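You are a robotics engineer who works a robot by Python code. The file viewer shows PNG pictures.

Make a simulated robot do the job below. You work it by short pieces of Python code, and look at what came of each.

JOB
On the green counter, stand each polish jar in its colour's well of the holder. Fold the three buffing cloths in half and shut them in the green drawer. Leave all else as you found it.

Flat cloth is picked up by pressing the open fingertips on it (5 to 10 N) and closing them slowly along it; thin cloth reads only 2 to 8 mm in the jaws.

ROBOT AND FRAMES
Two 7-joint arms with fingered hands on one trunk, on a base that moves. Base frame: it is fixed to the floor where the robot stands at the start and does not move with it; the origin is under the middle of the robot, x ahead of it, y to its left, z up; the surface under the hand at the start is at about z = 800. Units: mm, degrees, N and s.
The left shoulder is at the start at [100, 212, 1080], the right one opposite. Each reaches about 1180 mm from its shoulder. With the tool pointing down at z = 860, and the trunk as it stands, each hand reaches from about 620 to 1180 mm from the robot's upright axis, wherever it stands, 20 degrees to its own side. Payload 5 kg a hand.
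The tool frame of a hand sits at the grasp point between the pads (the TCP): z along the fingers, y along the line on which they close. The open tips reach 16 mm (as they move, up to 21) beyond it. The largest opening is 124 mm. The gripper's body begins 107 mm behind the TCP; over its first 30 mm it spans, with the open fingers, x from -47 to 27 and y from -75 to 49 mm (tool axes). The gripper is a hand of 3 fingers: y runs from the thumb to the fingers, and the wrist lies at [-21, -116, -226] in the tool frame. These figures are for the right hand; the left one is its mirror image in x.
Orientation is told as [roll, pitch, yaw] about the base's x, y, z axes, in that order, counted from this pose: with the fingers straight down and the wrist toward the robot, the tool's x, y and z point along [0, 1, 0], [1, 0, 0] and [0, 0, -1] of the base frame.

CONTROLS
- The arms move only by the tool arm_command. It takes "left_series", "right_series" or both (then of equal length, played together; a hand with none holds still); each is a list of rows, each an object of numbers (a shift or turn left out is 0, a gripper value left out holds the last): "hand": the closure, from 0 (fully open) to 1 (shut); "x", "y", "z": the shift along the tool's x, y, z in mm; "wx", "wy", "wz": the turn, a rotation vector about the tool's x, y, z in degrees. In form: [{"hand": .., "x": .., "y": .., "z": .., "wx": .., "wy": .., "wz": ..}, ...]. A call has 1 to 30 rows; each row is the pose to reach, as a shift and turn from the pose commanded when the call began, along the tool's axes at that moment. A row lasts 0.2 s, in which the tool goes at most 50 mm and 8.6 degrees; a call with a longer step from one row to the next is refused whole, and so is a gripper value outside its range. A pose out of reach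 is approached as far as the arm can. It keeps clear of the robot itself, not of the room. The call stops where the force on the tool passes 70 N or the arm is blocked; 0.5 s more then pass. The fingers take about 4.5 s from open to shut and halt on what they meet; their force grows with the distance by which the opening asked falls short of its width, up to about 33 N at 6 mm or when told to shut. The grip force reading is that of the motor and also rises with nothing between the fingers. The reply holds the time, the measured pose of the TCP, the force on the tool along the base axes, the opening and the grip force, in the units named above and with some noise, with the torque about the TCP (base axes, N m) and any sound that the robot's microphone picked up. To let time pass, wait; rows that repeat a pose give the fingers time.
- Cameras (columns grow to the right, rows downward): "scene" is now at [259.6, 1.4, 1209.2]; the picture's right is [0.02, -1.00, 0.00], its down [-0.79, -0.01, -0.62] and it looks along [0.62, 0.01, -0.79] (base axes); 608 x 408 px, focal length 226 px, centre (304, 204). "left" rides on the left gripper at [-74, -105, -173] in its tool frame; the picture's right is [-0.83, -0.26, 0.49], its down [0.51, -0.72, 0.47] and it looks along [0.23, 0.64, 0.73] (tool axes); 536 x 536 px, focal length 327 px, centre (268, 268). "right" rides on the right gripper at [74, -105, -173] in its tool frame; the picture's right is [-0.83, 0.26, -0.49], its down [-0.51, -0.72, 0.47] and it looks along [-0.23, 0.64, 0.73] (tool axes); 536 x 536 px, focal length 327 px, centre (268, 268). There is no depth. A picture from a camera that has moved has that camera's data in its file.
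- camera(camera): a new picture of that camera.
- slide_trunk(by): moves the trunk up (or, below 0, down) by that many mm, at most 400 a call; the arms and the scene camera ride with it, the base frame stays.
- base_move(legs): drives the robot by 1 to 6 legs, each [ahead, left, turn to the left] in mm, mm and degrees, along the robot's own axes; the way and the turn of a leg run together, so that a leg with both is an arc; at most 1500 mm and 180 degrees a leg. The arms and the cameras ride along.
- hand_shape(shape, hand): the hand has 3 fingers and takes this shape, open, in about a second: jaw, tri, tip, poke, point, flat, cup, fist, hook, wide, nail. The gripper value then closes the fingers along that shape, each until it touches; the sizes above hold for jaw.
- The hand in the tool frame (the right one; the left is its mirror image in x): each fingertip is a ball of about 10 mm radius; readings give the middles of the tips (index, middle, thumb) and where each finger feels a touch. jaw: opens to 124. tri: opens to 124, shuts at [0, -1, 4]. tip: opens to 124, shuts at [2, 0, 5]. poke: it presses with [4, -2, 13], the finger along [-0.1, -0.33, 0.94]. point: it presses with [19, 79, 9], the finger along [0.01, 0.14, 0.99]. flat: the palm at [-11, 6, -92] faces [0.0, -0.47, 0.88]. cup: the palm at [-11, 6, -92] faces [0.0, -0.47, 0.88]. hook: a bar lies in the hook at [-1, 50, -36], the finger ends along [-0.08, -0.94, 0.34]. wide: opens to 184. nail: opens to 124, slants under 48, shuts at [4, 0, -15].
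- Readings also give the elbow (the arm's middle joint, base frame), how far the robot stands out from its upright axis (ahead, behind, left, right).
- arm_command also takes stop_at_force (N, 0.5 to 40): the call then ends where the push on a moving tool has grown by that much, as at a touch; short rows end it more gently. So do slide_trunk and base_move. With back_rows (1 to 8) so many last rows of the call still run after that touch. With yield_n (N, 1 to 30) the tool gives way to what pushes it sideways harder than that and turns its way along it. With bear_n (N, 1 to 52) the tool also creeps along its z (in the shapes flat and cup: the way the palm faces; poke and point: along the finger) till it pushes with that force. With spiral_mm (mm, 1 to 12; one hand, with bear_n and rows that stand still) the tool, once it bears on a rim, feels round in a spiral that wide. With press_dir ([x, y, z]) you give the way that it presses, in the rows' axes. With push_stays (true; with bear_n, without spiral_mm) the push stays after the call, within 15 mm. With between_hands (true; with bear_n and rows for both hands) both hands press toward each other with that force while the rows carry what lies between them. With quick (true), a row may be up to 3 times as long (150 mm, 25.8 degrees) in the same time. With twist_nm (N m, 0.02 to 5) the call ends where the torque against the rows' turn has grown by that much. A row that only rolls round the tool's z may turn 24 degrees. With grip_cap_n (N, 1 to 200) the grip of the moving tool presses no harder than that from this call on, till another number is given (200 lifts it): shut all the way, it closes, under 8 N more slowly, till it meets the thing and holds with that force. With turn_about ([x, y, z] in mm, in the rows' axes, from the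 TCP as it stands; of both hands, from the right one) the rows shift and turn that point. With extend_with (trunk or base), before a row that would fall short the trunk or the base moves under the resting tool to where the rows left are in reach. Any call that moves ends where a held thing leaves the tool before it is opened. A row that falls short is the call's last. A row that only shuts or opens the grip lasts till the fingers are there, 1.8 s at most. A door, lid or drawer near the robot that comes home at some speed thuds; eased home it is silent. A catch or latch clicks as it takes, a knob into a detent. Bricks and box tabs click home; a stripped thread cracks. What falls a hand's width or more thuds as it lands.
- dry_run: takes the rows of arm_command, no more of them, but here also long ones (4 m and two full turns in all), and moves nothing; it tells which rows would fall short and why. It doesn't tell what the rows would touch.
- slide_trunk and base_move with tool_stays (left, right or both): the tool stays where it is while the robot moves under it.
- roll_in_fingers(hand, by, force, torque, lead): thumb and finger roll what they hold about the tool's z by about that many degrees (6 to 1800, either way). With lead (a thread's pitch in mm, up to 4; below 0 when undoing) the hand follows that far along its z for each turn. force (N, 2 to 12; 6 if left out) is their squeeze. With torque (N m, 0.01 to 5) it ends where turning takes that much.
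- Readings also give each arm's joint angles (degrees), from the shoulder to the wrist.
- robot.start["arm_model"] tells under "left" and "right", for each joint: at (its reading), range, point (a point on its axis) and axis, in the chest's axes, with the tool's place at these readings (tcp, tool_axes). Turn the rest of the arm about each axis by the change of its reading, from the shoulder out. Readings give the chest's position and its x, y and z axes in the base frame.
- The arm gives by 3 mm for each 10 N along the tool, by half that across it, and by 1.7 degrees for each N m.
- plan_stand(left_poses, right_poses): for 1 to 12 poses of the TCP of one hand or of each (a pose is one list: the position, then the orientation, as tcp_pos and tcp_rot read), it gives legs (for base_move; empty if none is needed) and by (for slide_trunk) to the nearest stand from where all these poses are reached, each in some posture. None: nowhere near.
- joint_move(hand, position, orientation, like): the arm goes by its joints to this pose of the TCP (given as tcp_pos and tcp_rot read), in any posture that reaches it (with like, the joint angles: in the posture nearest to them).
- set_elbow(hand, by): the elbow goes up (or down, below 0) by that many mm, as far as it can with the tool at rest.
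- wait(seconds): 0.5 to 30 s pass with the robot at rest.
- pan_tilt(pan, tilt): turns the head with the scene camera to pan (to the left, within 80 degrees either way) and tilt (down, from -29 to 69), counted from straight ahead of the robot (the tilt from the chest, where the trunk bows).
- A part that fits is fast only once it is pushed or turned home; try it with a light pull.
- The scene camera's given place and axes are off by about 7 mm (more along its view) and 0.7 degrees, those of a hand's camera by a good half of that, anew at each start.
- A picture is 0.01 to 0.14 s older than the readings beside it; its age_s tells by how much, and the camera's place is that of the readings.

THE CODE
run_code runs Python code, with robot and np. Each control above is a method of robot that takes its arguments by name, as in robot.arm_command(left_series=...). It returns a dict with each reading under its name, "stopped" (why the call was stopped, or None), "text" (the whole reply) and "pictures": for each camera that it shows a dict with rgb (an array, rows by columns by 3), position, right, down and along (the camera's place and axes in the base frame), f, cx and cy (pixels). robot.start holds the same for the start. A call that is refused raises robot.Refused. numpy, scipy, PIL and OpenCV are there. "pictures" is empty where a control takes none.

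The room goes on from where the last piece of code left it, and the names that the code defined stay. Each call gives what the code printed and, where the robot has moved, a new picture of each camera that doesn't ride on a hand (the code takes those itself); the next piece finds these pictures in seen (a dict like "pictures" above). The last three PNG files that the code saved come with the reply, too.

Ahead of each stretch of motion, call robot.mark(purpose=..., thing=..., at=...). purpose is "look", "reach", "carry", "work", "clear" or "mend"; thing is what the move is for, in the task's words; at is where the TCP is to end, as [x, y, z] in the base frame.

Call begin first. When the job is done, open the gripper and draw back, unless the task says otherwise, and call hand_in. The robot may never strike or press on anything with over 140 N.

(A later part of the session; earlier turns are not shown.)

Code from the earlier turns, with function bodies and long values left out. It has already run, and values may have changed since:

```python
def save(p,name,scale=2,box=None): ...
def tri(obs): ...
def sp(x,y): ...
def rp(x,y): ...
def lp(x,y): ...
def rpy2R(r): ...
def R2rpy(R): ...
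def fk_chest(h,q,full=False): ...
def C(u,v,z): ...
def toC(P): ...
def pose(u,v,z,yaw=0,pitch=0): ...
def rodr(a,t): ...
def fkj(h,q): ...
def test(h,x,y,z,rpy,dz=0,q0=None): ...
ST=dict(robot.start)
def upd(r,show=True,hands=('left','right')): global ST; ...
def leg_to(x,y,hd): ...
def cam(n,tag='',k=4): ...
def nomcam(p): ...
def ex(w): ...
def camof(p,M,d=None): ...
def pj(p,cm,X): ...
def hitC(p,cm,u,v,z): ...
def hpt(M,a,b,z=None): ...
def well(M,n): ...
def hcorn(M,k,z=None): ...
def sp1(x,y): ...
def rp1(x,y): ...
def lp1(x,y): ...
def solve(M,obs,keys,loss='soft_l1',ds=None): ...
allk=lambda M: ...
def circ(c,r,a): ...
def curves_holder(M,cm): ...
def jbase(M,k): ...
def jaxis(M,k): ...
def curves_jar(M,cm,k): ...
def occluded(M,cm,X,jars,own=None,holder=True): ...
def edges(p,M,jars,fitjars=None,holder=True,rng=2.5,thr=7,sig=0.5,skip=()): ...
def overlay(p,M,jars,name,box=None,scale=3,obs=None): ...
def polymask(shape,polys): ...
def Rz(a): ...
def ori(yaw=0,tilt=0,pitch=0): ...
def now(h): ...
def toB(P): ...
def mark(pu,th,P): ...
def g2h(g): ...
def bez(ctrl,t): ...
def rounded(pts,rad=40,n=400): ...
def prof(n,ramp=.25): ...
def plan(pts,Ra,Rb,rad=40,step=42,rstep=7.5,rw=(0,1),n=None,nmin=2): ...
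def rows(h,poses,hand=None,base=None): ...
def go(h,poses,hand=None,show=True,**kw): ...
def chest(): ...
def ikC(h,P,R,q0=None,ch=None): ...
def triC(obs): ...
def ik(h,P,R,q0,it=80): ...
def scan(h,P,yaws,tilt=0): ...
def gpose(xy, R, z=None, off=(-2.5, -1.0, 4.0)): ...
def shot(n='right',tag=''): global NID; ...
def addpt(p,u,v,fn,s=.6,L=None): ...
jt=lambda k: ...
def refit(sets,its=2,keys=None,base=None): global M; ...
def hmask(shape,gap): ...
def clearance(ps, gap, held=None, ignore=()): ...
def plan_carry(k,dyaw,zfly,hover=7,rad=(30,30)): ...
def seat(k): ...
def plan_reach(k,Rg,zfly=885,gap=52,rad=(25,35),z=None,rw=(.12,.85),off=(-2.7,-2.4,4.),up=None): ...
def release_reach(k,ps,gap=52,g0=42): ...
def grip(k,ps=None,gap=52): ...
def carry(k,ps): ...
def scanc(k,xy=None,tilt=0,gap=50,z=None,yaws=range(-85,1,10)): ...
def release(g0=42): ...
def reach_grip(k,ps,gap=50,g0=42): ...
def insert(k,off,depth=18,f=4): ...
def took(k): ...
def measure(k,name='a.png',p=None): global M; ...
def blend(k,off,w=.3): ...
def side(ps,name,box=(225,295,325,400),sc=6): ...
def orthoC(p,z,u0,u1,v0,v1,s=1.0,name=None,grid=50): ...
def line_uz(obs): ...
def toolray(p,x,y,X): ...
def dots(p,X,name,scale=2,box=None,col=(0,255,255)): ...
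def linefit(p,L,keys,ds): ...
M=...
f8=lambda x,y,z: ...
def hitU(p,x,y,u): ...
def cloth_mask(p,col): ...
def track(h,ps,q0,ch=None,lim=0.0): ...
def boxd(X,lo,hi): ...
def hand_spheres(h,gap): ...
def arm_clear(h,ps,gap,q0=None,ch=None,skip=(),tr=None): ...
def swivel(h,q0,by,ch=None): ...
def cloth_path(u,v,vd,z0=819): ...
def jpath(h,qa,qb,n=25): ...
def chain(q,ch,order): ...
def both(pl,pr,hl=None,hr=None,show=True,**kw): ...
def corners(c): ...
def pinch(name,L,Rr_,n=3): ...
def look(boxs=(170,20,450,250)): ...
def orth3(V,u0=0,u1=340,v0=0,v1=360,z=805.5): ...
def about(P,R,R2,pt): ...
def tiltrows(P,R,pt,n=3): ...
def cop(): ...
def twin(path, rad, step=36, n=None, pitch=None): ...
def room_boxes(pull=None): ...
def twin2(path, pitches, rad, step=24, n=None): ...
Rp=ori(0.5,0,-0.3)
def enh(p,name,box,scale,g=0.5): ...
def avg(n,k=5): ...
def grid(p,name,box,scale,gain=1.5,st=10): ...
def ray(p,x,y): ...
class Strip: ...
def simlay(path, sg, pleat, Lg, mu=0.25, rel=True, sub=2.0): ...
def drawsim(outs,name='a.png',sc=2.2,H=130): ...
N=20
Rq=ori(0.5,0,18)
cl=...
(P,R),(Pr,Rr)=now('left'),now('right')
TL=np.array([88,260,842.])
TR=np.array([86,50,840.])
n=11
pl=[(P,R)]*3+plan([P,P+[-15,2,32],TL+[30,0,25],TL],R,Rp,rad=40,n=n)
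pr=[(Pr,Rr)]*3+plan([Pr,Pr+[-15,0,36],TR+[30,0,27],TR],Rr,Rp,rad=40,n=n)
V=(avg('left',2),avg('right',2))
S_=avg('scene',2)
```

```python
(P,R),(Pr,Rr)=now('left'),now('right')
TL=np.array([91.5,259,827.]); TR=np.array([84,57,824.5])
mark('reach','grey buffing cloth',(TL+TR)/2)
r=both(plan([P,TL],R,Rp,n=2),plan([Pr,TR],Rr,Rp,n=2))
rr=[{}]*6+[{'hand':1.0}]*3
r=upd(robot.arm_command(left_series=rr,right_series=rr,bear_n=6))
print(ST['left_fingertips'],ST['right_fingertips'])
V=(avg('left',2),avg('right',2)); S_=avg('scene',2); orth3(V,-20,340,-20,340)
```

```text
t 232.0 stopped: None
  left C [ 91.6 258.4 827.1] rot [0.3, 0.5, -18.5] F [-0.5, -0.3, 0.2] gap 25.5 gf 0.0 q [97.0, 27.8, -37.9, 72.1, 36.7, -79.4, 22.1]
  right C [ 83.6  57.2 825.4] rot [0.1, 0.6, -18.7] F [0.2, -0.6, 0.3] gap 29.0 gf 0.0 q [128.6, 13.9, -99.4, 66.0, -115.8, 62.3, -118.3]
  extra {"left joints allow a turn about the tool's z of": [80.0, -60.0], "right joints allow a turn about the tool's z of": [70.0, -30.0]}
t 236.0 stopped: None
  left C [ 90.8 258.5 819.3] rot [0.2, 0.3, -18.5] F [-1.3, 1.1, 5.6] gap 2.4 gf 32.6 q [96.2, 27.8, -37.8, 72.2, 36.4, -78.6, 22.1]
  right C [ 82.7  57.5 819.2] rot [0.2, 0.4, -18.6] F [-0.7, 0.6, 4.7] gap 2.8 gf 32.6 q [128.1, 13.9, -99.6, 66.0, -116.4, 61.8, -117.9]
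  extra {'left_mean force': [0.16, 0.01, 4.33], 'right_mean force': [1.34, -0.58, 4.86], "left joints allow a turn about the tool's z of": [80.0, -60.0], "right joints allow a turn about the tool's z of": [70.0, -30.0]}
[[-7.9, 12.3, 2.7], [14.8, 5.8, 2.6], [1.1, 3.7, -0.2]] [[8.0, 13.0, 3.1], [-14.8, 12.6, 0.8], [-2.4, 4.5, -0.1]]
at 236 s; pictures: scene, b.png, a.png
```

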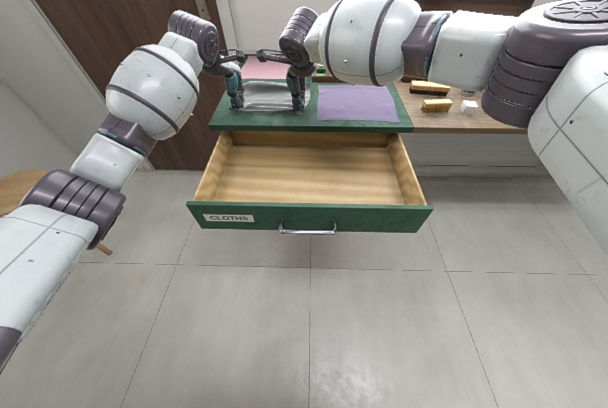

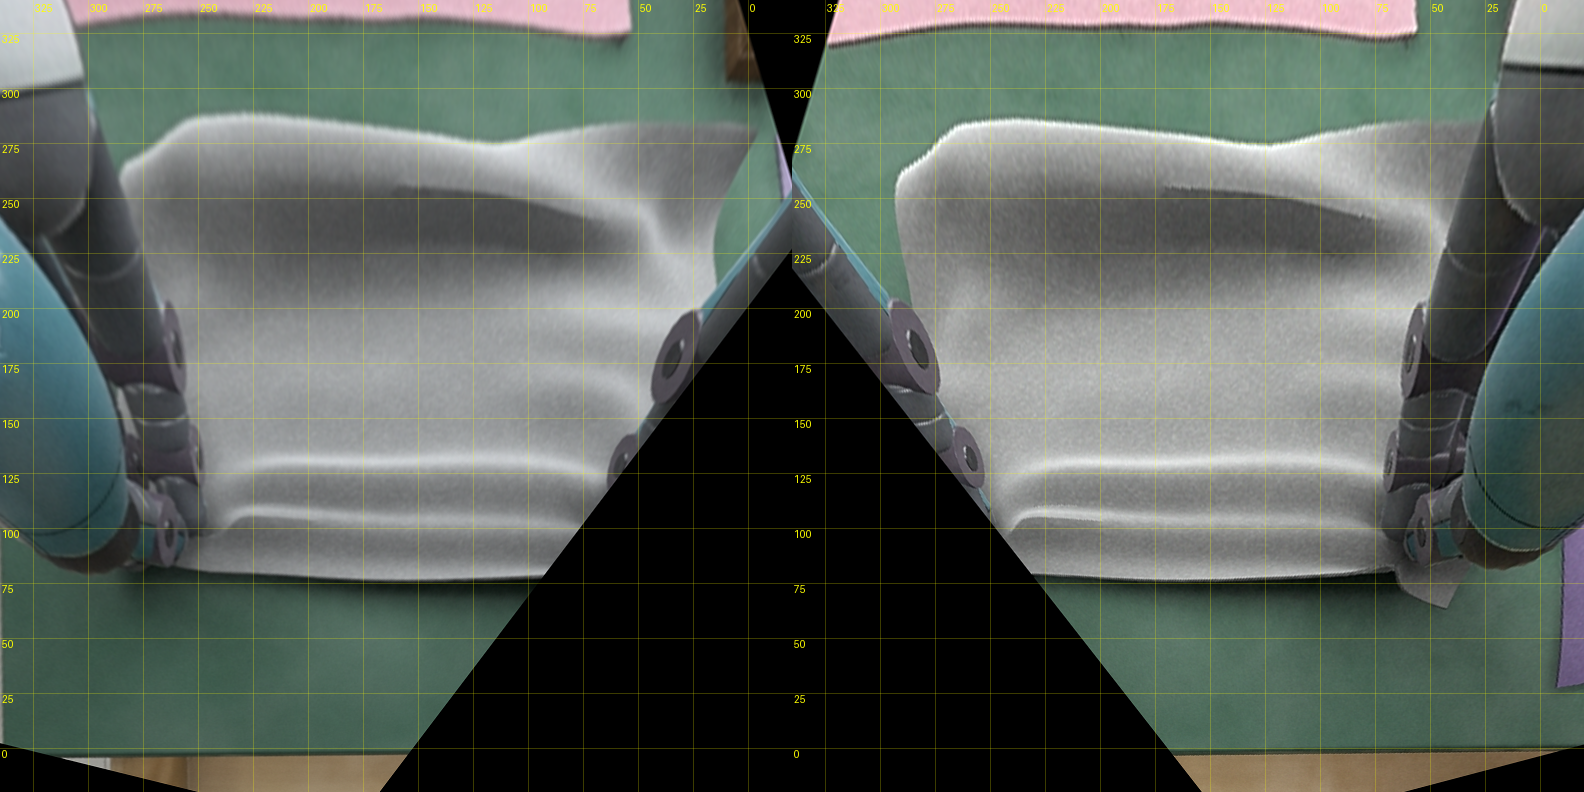

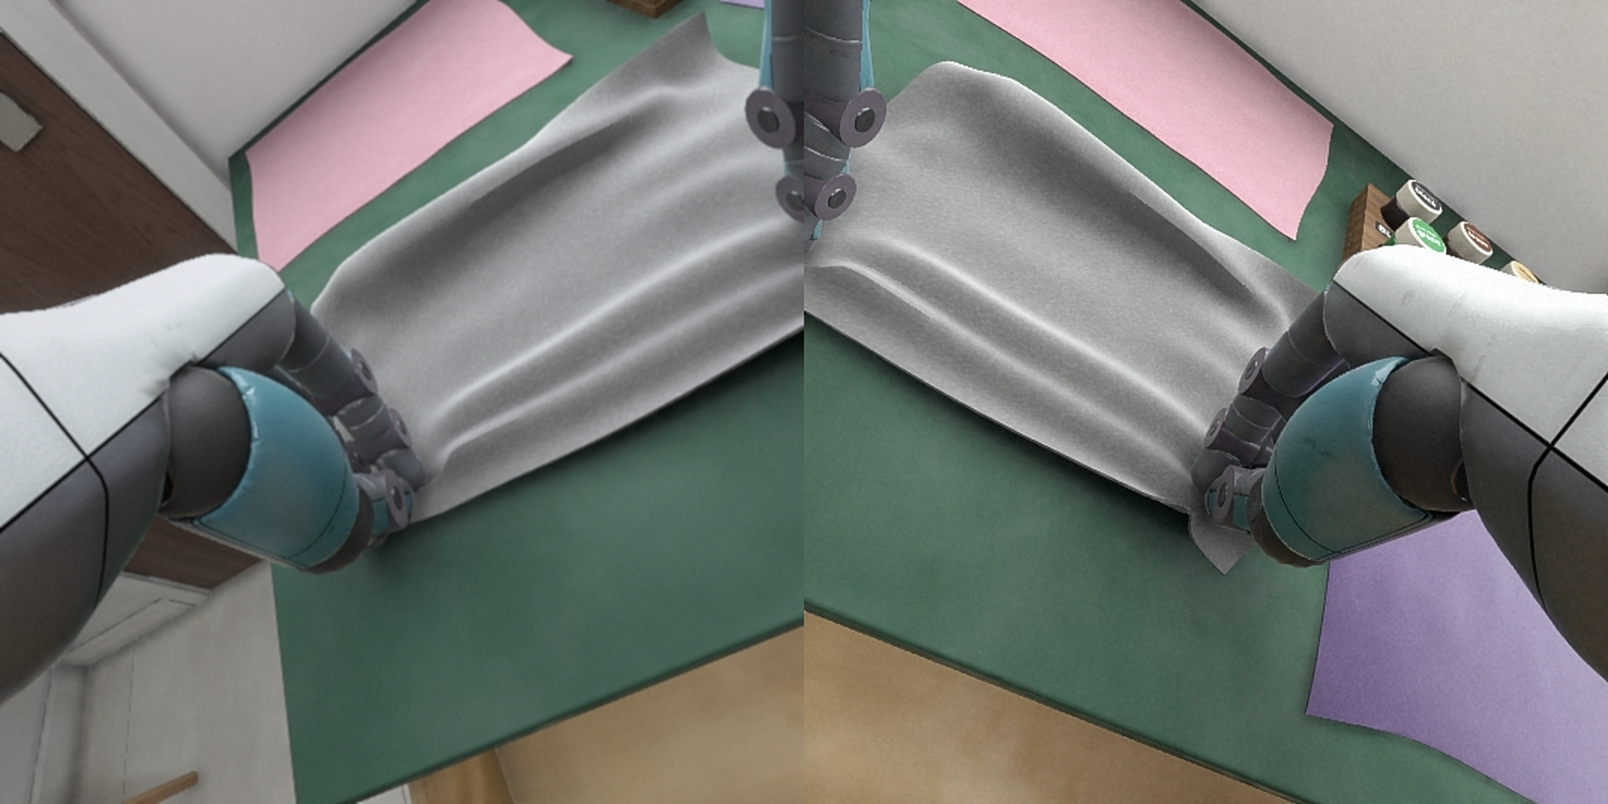

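```python
pl,pr=twin2([[75,156,862],[-30,148,945],[-150,143,965],[-232,143,935]],[(0,0),(1,0)],rad=70,step=30)
print(len(pl),arm_clear('left',pl,0,skip=('floor',)),arm_clear('right',pr,0,skip=('floor',)))
mark('carry','grey buffing cloth',np.array([-232,143,935.]))
r=both(pl,pr)
L_,R_,S_=avg('left',3),avg('right',3),avg('scene',3)
save(L_,'a.png',1.6); save(R_,'b.png',1.6); grid(S_,'c.png',(160,70,340,230),6,1.5)
```

```text
17 {'hand': (np.float64(6.5), 'hand0-slab row0'), 'arm': (np.float64(97.8), 'arm1-panel row0'), 'margin': 7, 'err': 0, 'el': array([-534.,  545.,  878.]), 'q': array([  83.,   46.,  -25.,  128.,   49., -108.,   45.])} {'hand': (np.float64(6.3), 'hand1-slab row0'), 'arm': (np.float64(197.9), 'arm7-slab row0'), 'margin': 23, 'err': 0, 'el': array([-384., -420., 1197.]), 'q': array([ 141.,   30.,  -96.,  121., -115.,   85.,  -87.])}
t 237.6 stopped: stopped in row 4 (right hand): the held thing left the tool; the commanded pose is now the measured one
  left C [ 64.  255.6 863.3] rot [0.3, 0.5, -18.5] F [-0.1, 0.0, -0.4] gap 2.1 gf 33.2 q [96.8, 29.6, -36.5, 78.8, 37.4, -84.6, 24.1]
  right C [ 56.4  53.9 864.2] rot [0.1, 0.5, -18.7] F [0.6, -0.2, -0.1] gap 0.0 gf 0.0 q [131.5, 16.8, -98.6, 73.0, -115.5, 66.0, -115.7]
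  extra {"left joints allow a turn about the tool's z of": [90.0, -60.0], "right joints allow a turn about the tool's z of": [90.0, -40.0], 'stopped in row 4 (right hand)': 'the held thing left the tool; the commanded pose is now the measured one'}
at 238 s; pictures: scene, a.png, b.png, c.png
```

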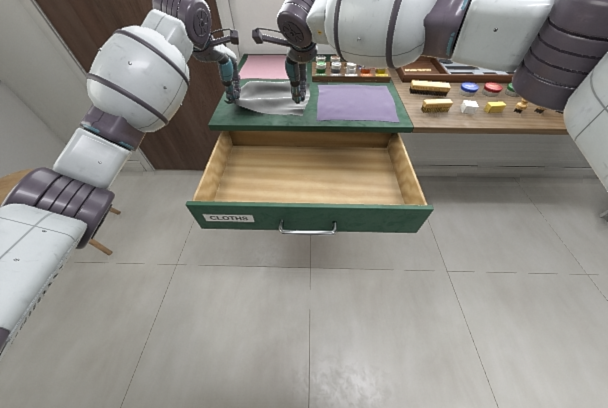

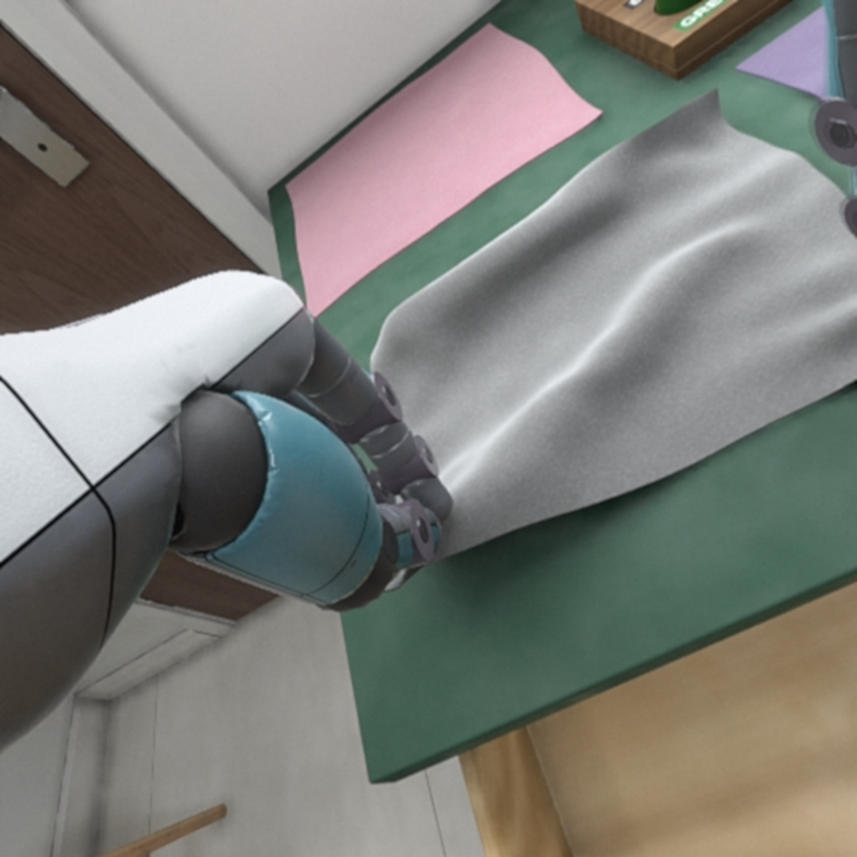

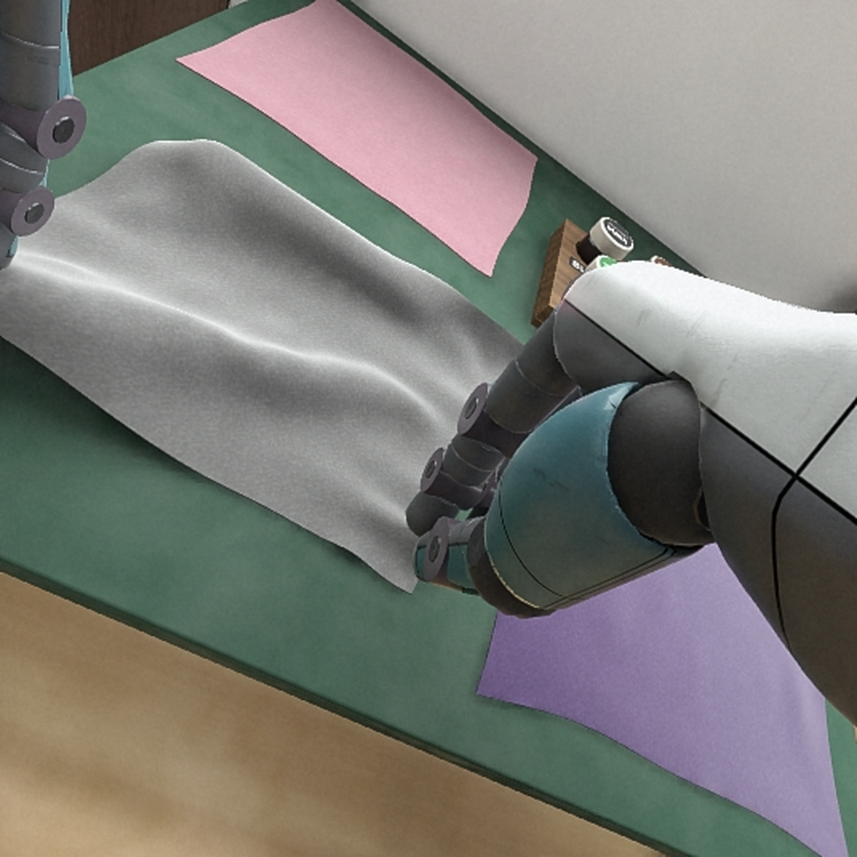

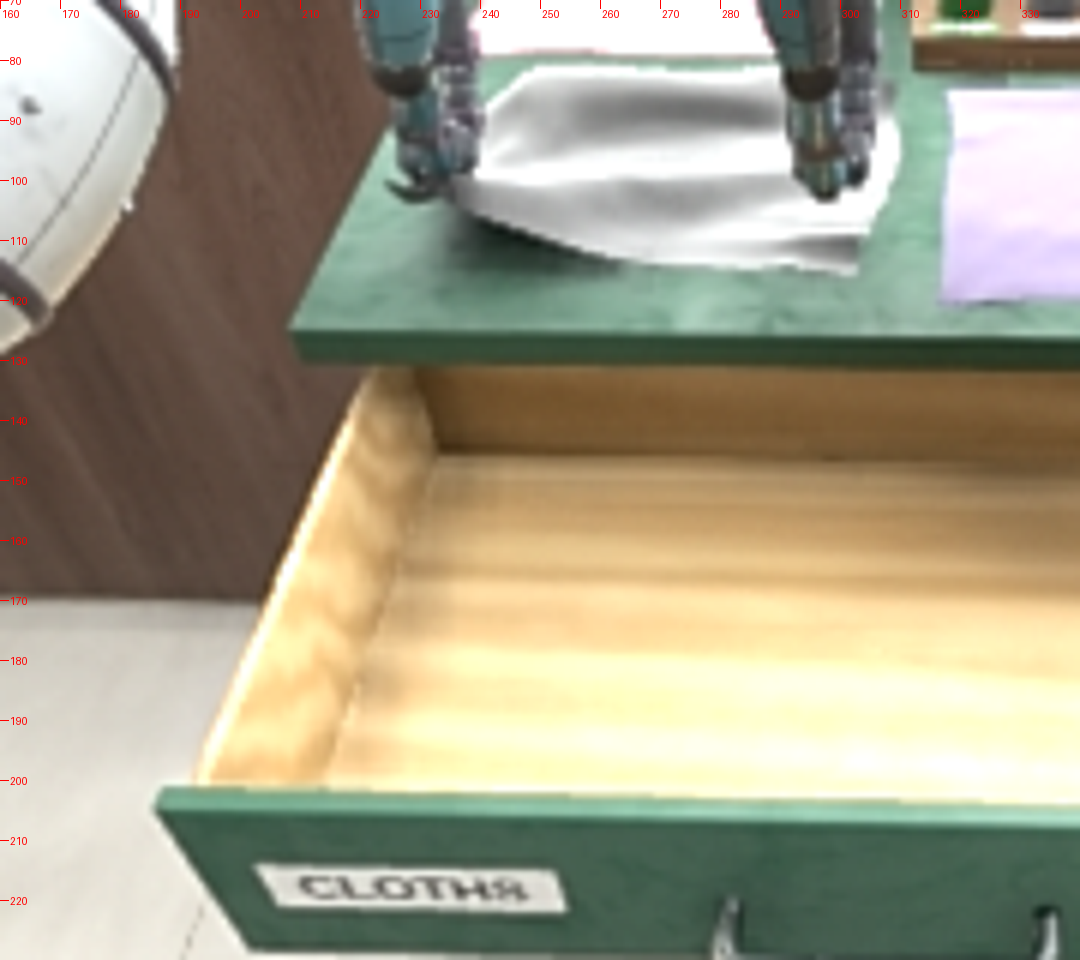

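```python
orth3((L_,R_),-20,340,-20,340); print(ST['left_fingertips'],ST['right_fingertips'])
grid(L_,'c.png',(200,270,330,390),8,1.5)
```

```text
[[-8.3, 14.2, 3.7], [14.8, 5.8, 2.6], [1.2, 4.2, -0.3]] [[8.7, 8.6, 5.5], [-16.4, 10.5, 5.1], [-0.3, -7.5, 3.8]]
at 238 s; pictures: b.png, a.png, c.png
```

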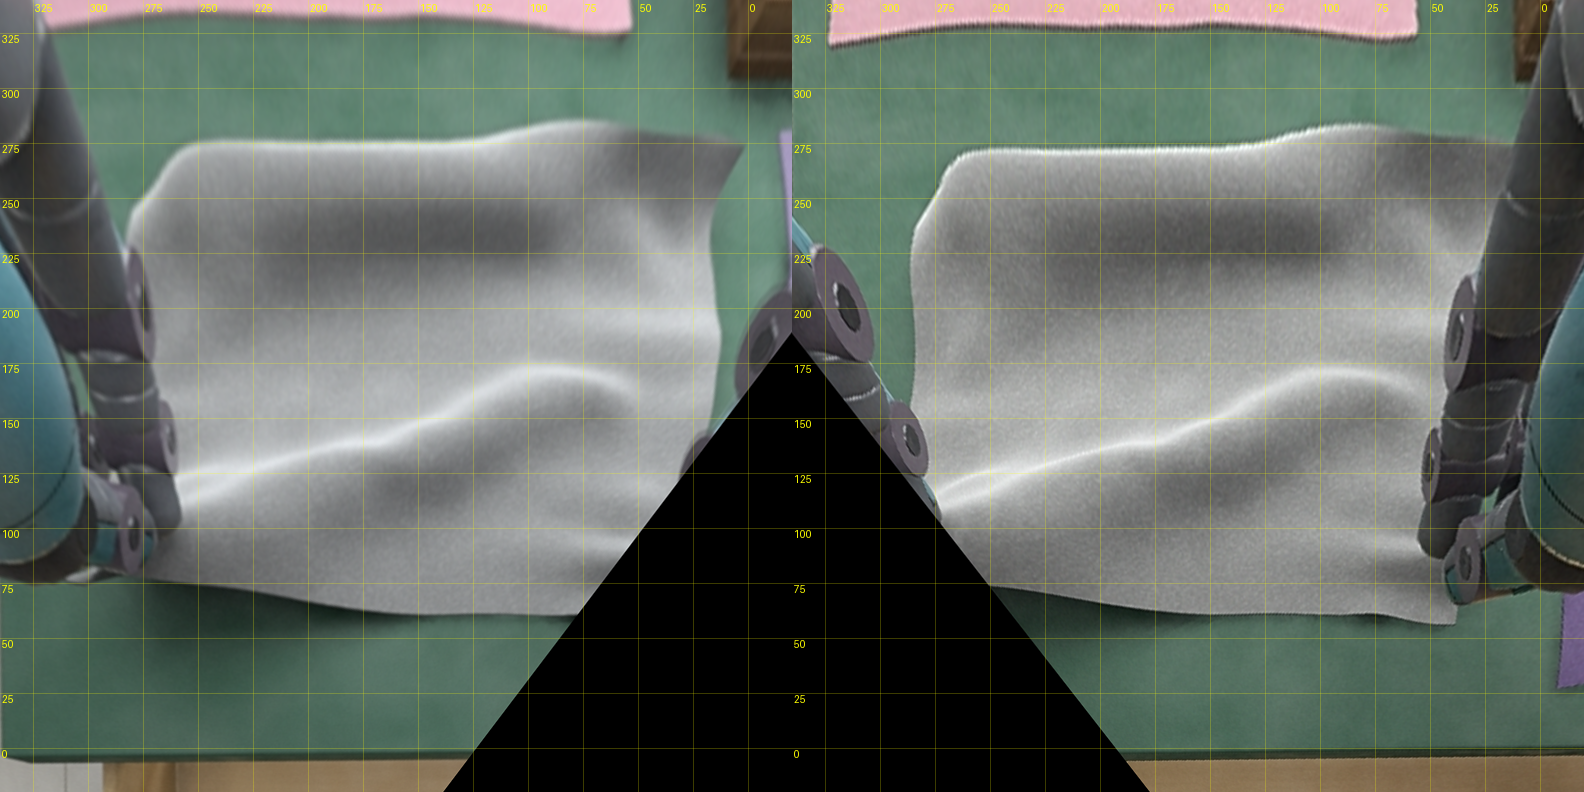

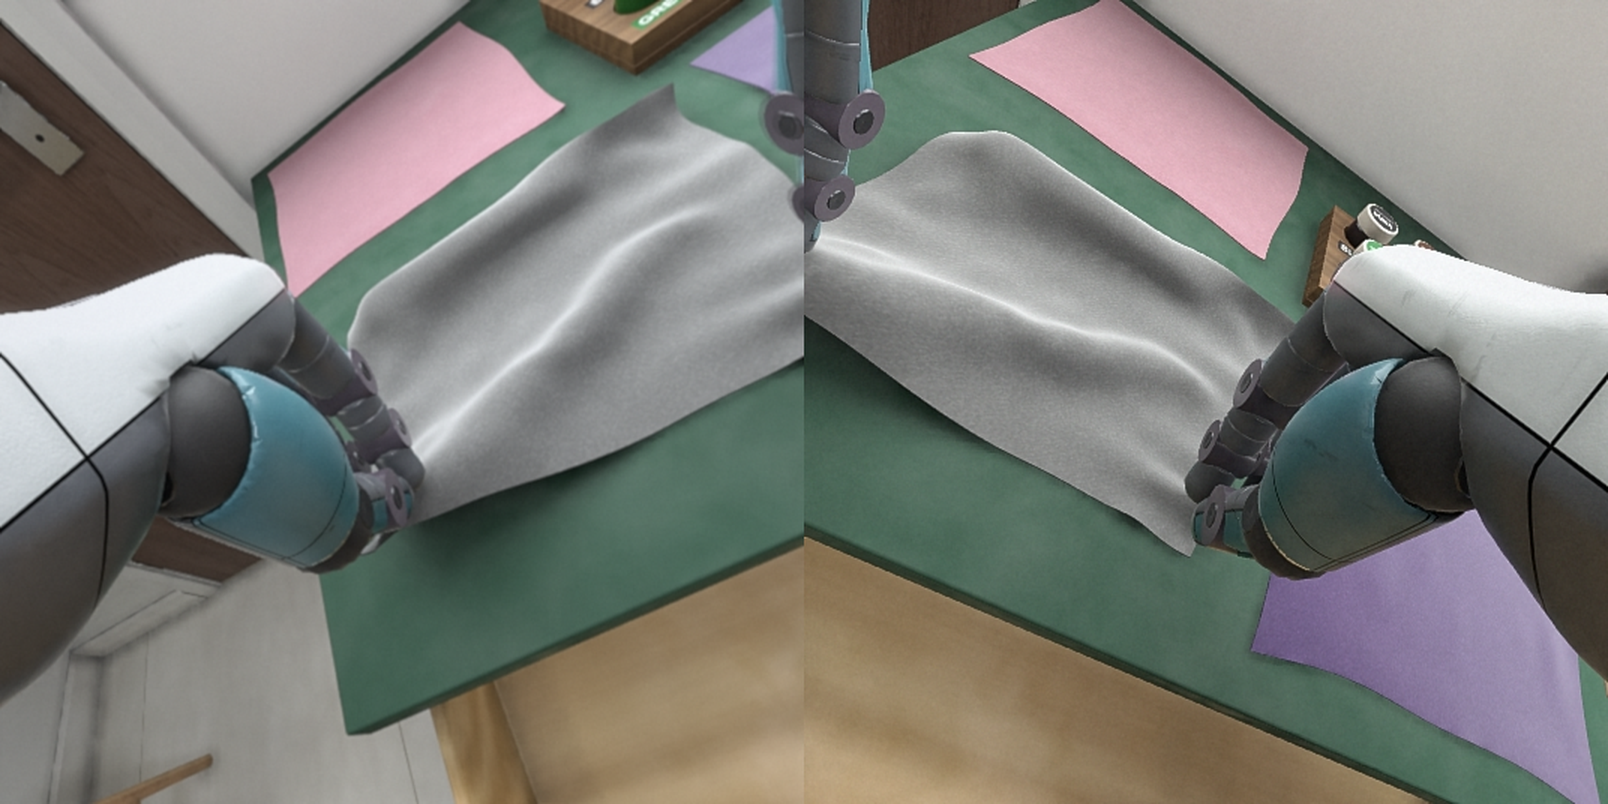

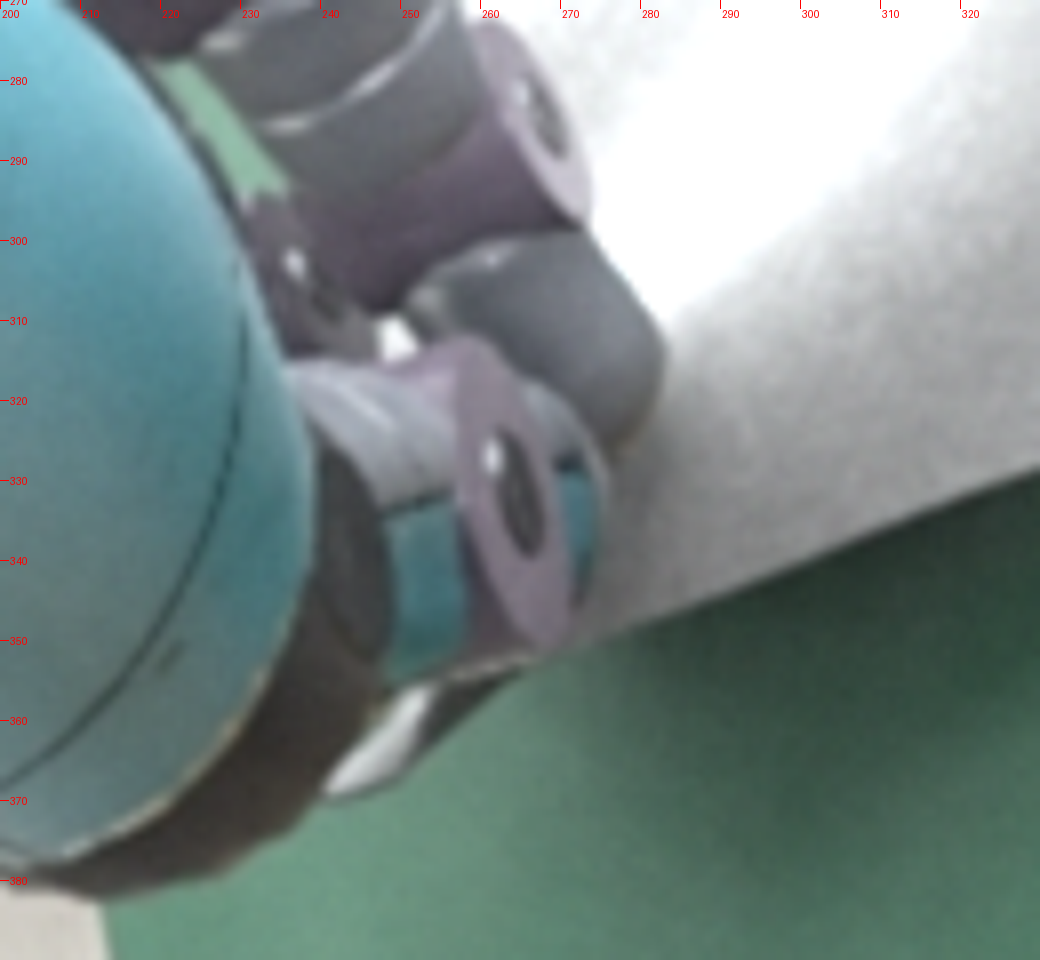

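```python
(P,R),(Pr,Rr)=now('left'),now('right')
TL=np.array([90,260,838.]); TR=np.array([91,59,836.])
mark('mend','grey buffing cloth',(TL+TR)/2)
pl=[(P,R)]*2+plan([P,(P+TL)/2+[4,0,6],TL],R,Rp,rad=20,n=5); pr=[(Pr,Rr)]*2+plan([Pr,(Pr+TR)/2+[4,0,6],TR],Rr,Rp,rad=20,n=5)
r=both(pl,pr,g2h(40),g2h(39))
print(ST['left_fingertips'],ST['right_fingertips'])
V=(avg('left',2),avg('right',2)); S_=avg('scene',3); orth3(V,-20,340,-20,340); grid(S_,'c.png',(205,70,330,130),9,1.1)
```

```text
t 240.5 stopped: None
  left C [ 89.7 259.9 838.6] rot [-0.1, 0.3, -18.6] F [-0.6, -0.6, 0.6] gap 40.2 gf 0.1 q [97.1, 27.8, -36.7, 72.8, 36.7, -80.4, 21.7]
  right C [ 90.8  59.9 835.7] rot [0.2, 0.4, -18.1] F [0.5, -0.4, 0.4] gap 38.5 gf 0.0 q [128.9, 13.2, -98.7, 64.3, -115.1, 62.3, -120.2]
  extra {"left joints allow a turn about the tool's z of": [80.0, -60.0], "right joints allow a turn about the tool's z of": [70.0, -30.0]}
[[-7.3, 30.2, 5.1], [14.8, 30.4, 3.4], [-0.2, -30.7, 2.6]] [[8.9, 28.5, 5.4], [-15.7, 28.6, 5.0], [-0.2, -29.7, 2.3]]
at 241 s; pictures: scene, b.png, a.png, c.png
```

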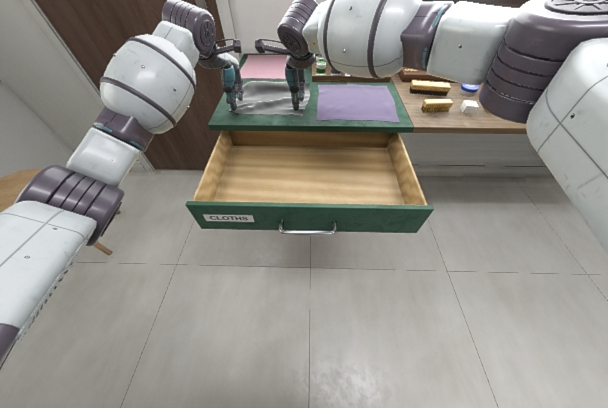

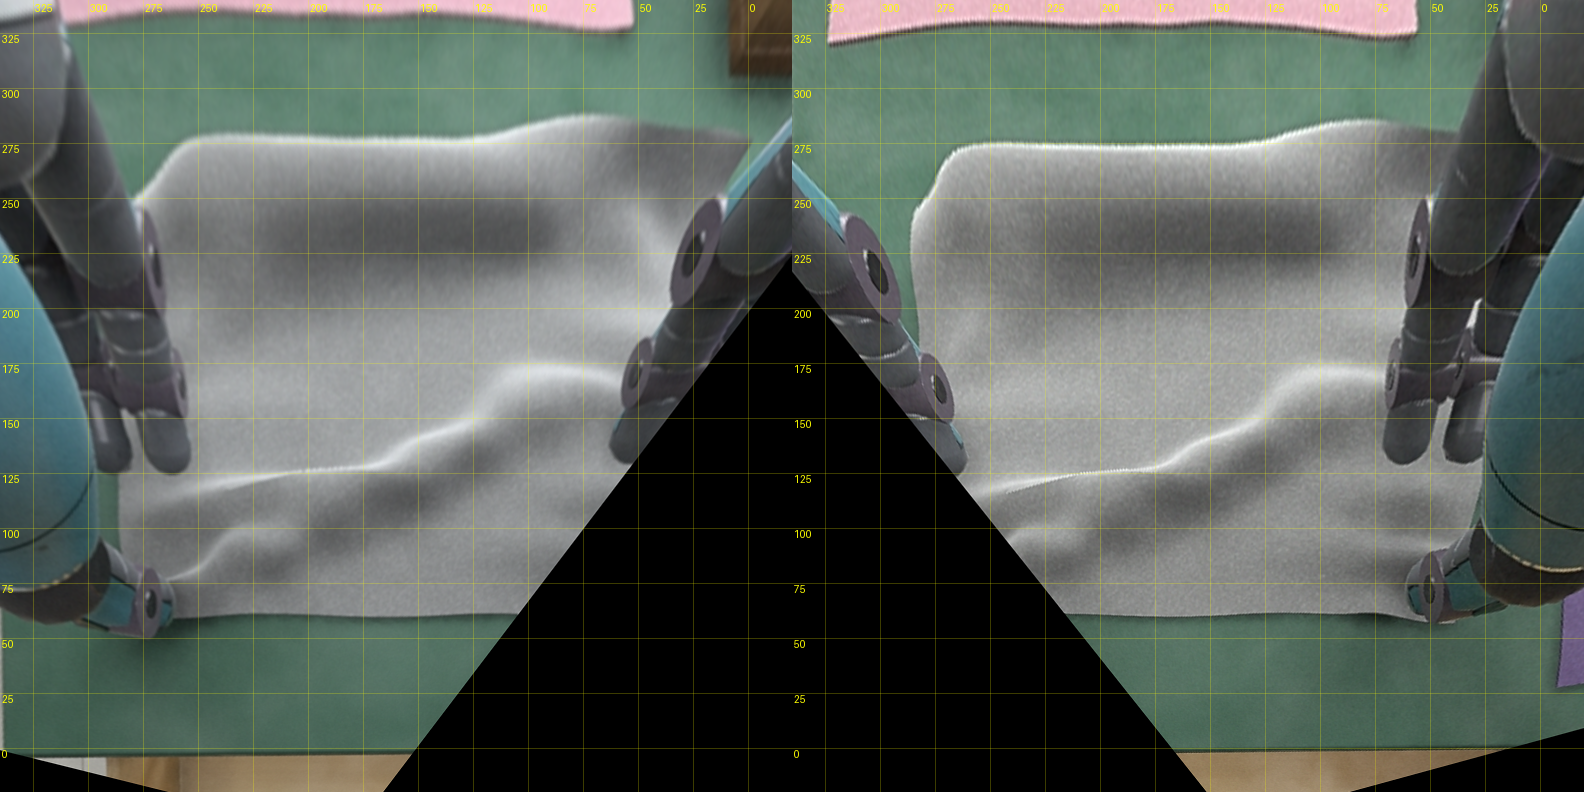

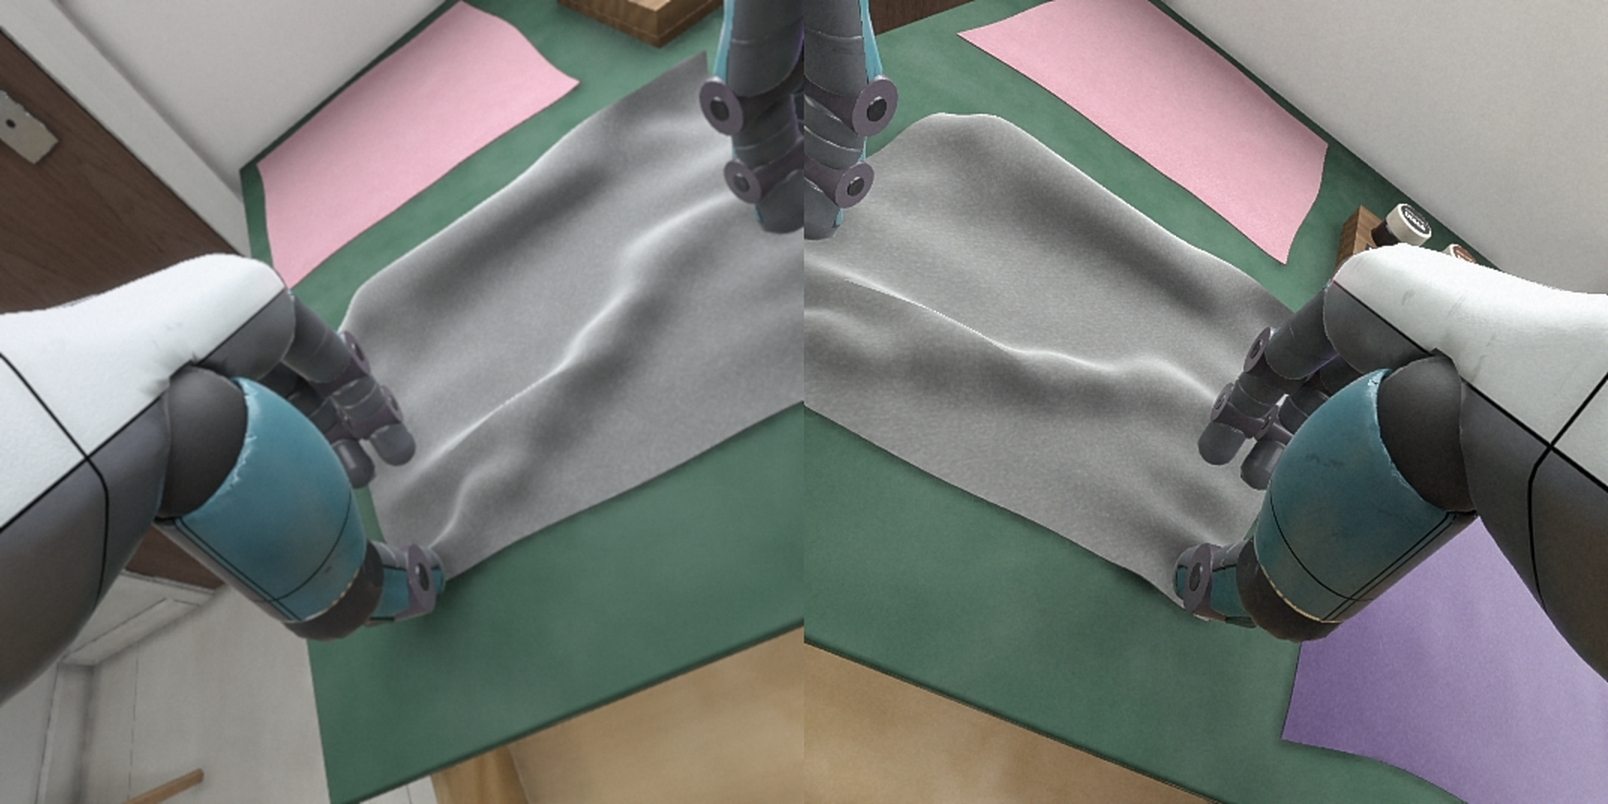

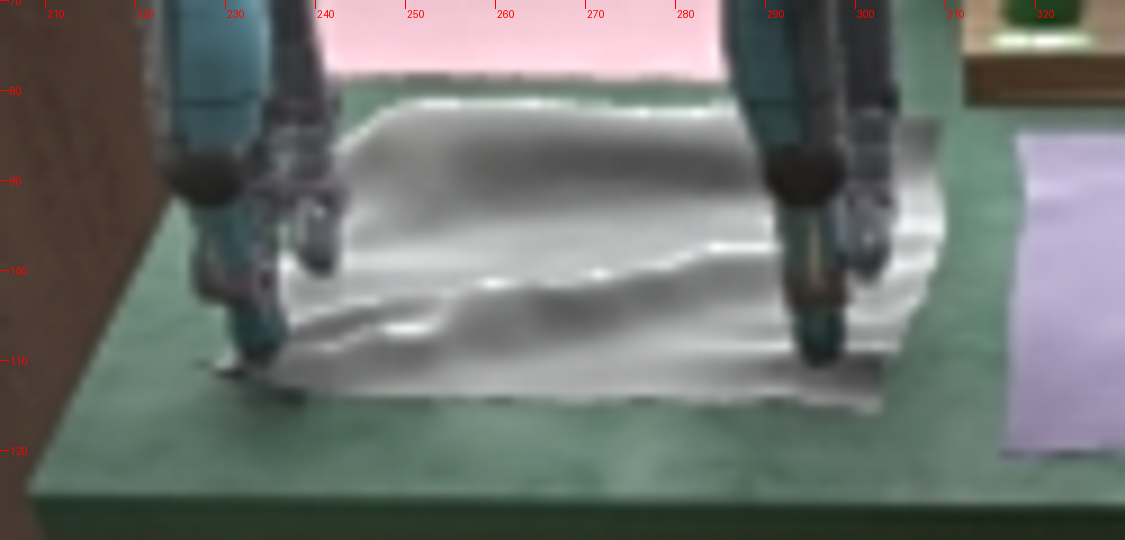

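```python
(P,R),(Pr,Rr)=now('left'),now('right')
TL=np.array([97,260,827.]); TR=np.array([92,60,824.5])
r=both(plan([P,TL],R,Rp,n=2),plan([Pr,TR],Rr,Rp,n=2),show=False)
rr=[{}]*6+[{'hand':1.0}]*3
r=upd(robot.arm_command(left_series=rr,right_series=rr,bear_n=6))
print(ST['left_fingertips'],ST['right_fingertips'])
V=(avg('left',2),avg('right',2)); orth3(V,-20,340,-20,340)
```

```text
t 246.4 stopped: None
  left C [ 96.4 260.  820.7] rot [0.1, -0.1, -18.1] F [0.7, -0.4, 5.8] gap 8.0 gf 33.0 q [96.3, 27.1, -36.9, 71.2, 35.5, -78.2, 21.7]
  right C [ 90.9  59.3 818.2] rot [-0.3, 0.1, -18.6] F [-0.2, -0.3, 5.5] gap 3.5 gf 33.2 q [127.8, 12.8, -99.5, 63.9, -116.6, 61.7, -119.0]
  extra {'left_mean force': [-0.06, -0.1, 4.87], 'right_mean force': [1.14, -0.63, 4.91], "left joints allow a turn about the tool's z of": [80.0, -50.0], "right joints allow a turn about the tool's z of": [70.0, -30.0]}
[[-8.4, 19.9, 2.6], [15.9, 16.3, 3.4], [-0.8, 2.7, 0.6]] [[7.5, 19.1, 3.0], [-16.3, 10.2, 4.0], [1.1, 1.0, 0.8]]
at 246 s; pictures: scene, b.png, a.png
```

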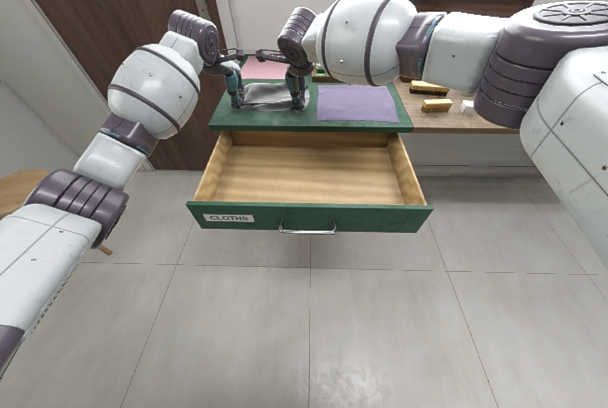

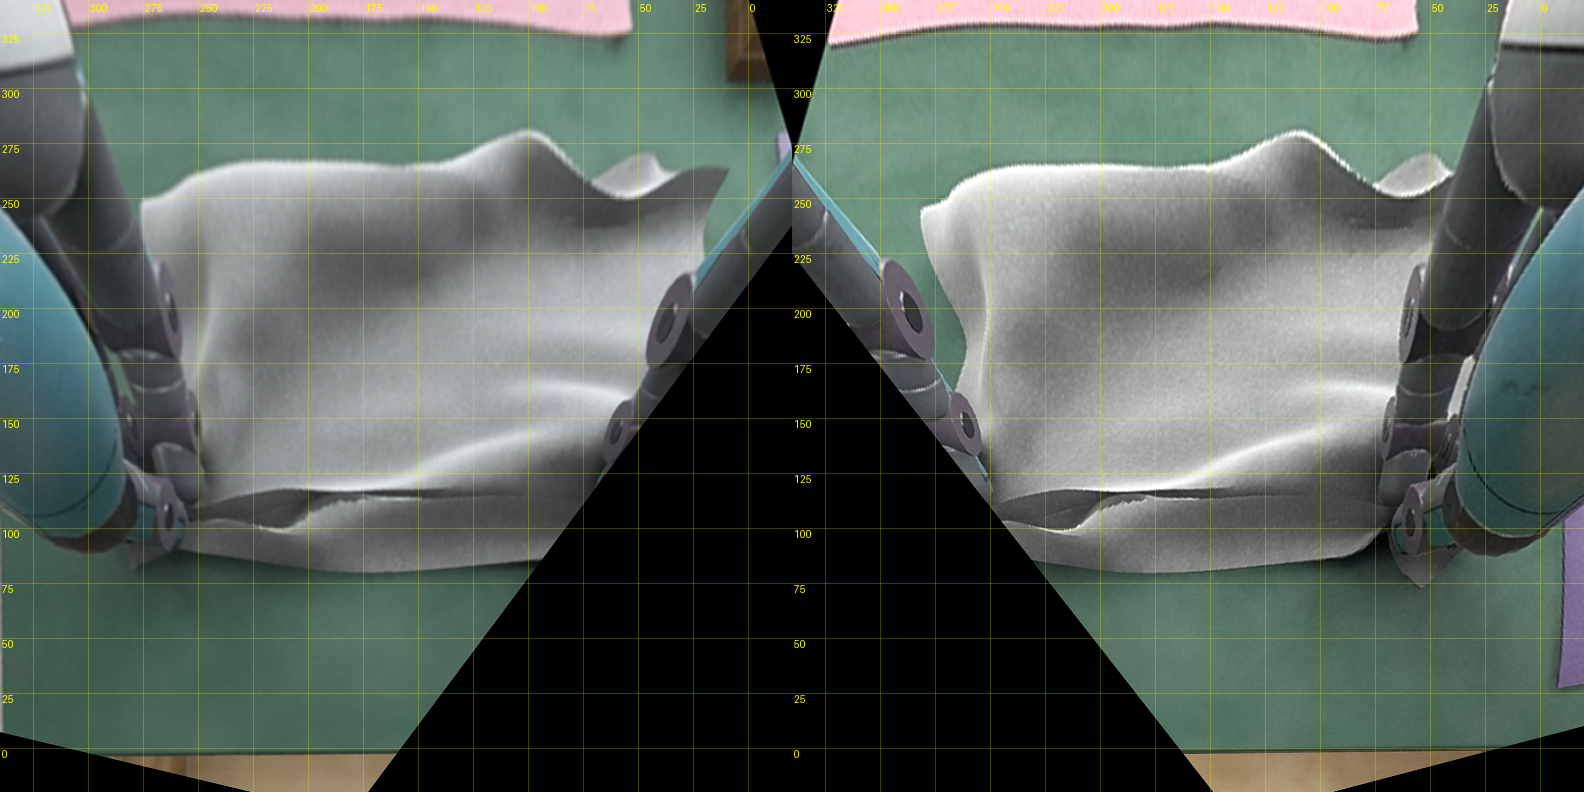

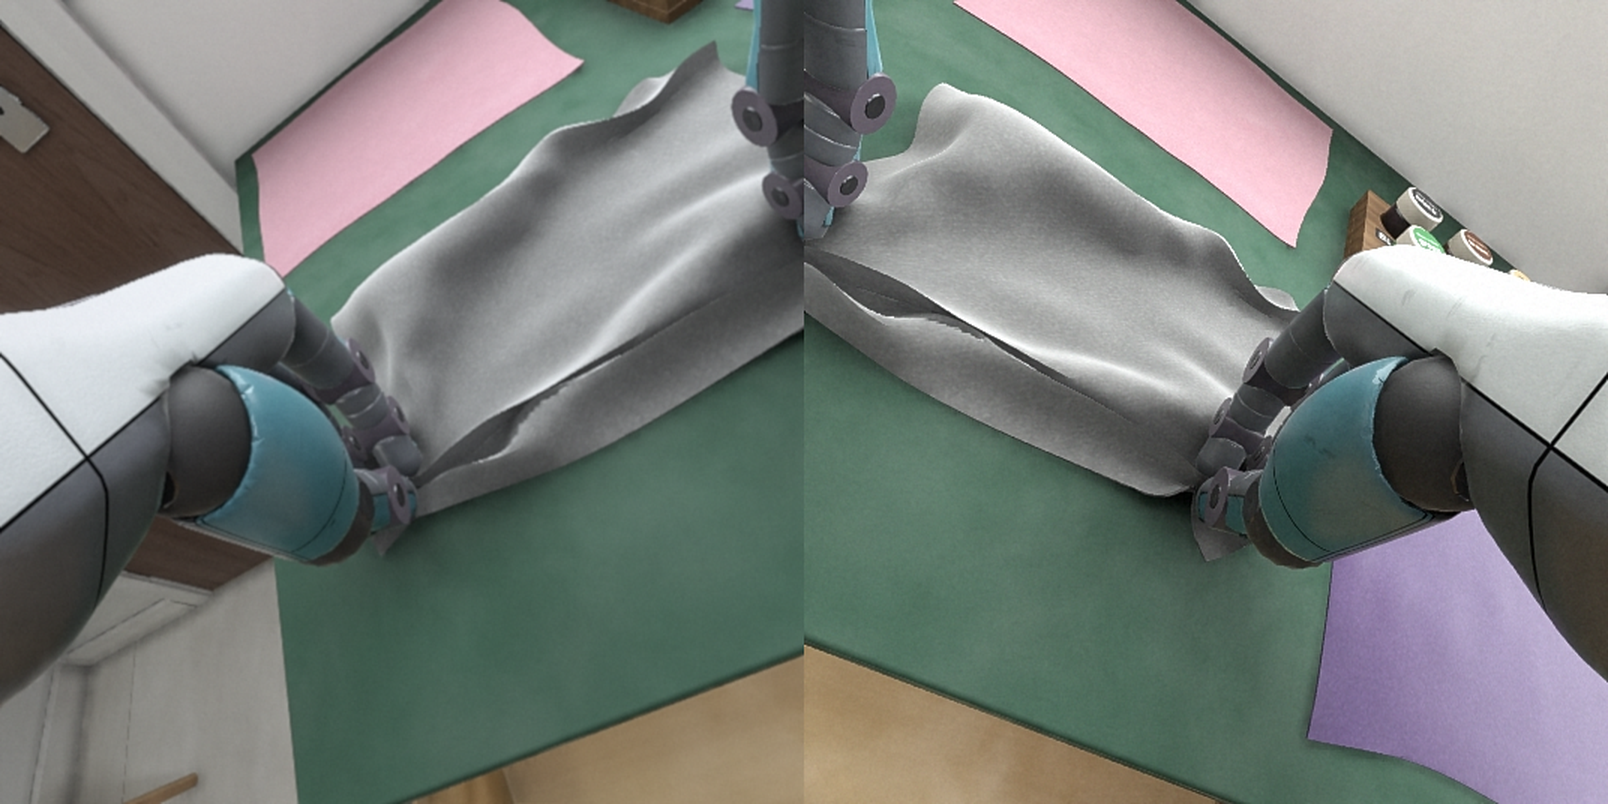

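```python
def carry2(path,pitches,rad,step,sp=198,du=0,frac=.15):
    # as twin2, but eases the hands' spacing to sp and their fore-aft offset to du early on
    pl,pr=twin2(path,pitches,rad,step); d=now('left')[0]-now('right')[0]; c=(np.array([du,sp,d[2]])-d)/2; w=np.clip(prof(len(pl))/frac,0,1)
    return [(p+c*x,R) for (p,R),x in zip(pl,w)],[(p-c*x,R) for (p,R),x in zip(pr,w)]
pl,pr=carry2([[90,159,865],[-30,148,945],[-150,143,965],[-232,143,935]],[(0,0),(1,0)],rad=70,step=28,sp=197.5,du=3)
print(len(pl),arm_clear('left',pl,0,skip=('floor',)),arm_clear('right',pr,0,skip=('floor',)))
mark('carry','grey buffing cloth',np.array([-232,143,935.]))
r=both(pl,pr)
print(ST['left_fingertips'],ST['right_fingertips'])
L_,R_,S_=avg('left',3),avg('right',3),avg('scene',3)
save(L_,'a.png',1.6); save(R_,'b.png',1.6); grid(S_,'c.png',(160,70,340,230),6,1.5)
```

```text
18 {'hand': (np.float64(7.8), 'hand0-slab row0'), 'arm': (np.float64(94.8), 'arm1-panel row0'), 'margin': 6, 'err': 0, 'el': array([-533.,  540.,  872.]), 'q': array([  83.,   45.,  -24.,  128.,   48., -109.,   45.])} {'hand': (np.float64(5.3), 'hand0-slab row0'), 'arm': (np.float64(195.3), 'arm7-slab row0'), 'margin': 23, 'err': 0, 'el': array([-382., -417., 1195.]), 'q': array([ 141.,   30.,  -96.,  121., -115.,   86.,  -87.])}
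t 250.4 stopped: None
  left C [-229.9  242.2  934. ] rot [0.1, 0.2, -18.0] F [-0.4, 0.0, -0.2] gap 7.3 gf 32.4 q [89.7, 53.1, -35.1, 128.1, 53.7, -101.4, 51.5]
  right C [-232.7   43.9  931.2] rot [-0.3, 0.1, -18.6] F [-0.1, -0.4, 0.3] gap 3.5 gf 32.9 q [140.8, 30.0, -96.4, 121.1, -115.5, 85.8, -86.7]
  extra {"left joints allow a turn about the tool's z of": [230.0, -110.0], "right joints allow a turn about the tool's z of": [290.0, -60.0]}
[[-9.1, 19.8, 4.0], [14.4, 15.8, 3.0], [-0.8, 2.7, 0.6]] [[7.5, 19.1, 3.0], [-16.3, 10.2, 4.0], [0.9, 1.9, 0.7]]
at 252 s; pictures: scene, a.png, b.png, c.png
```

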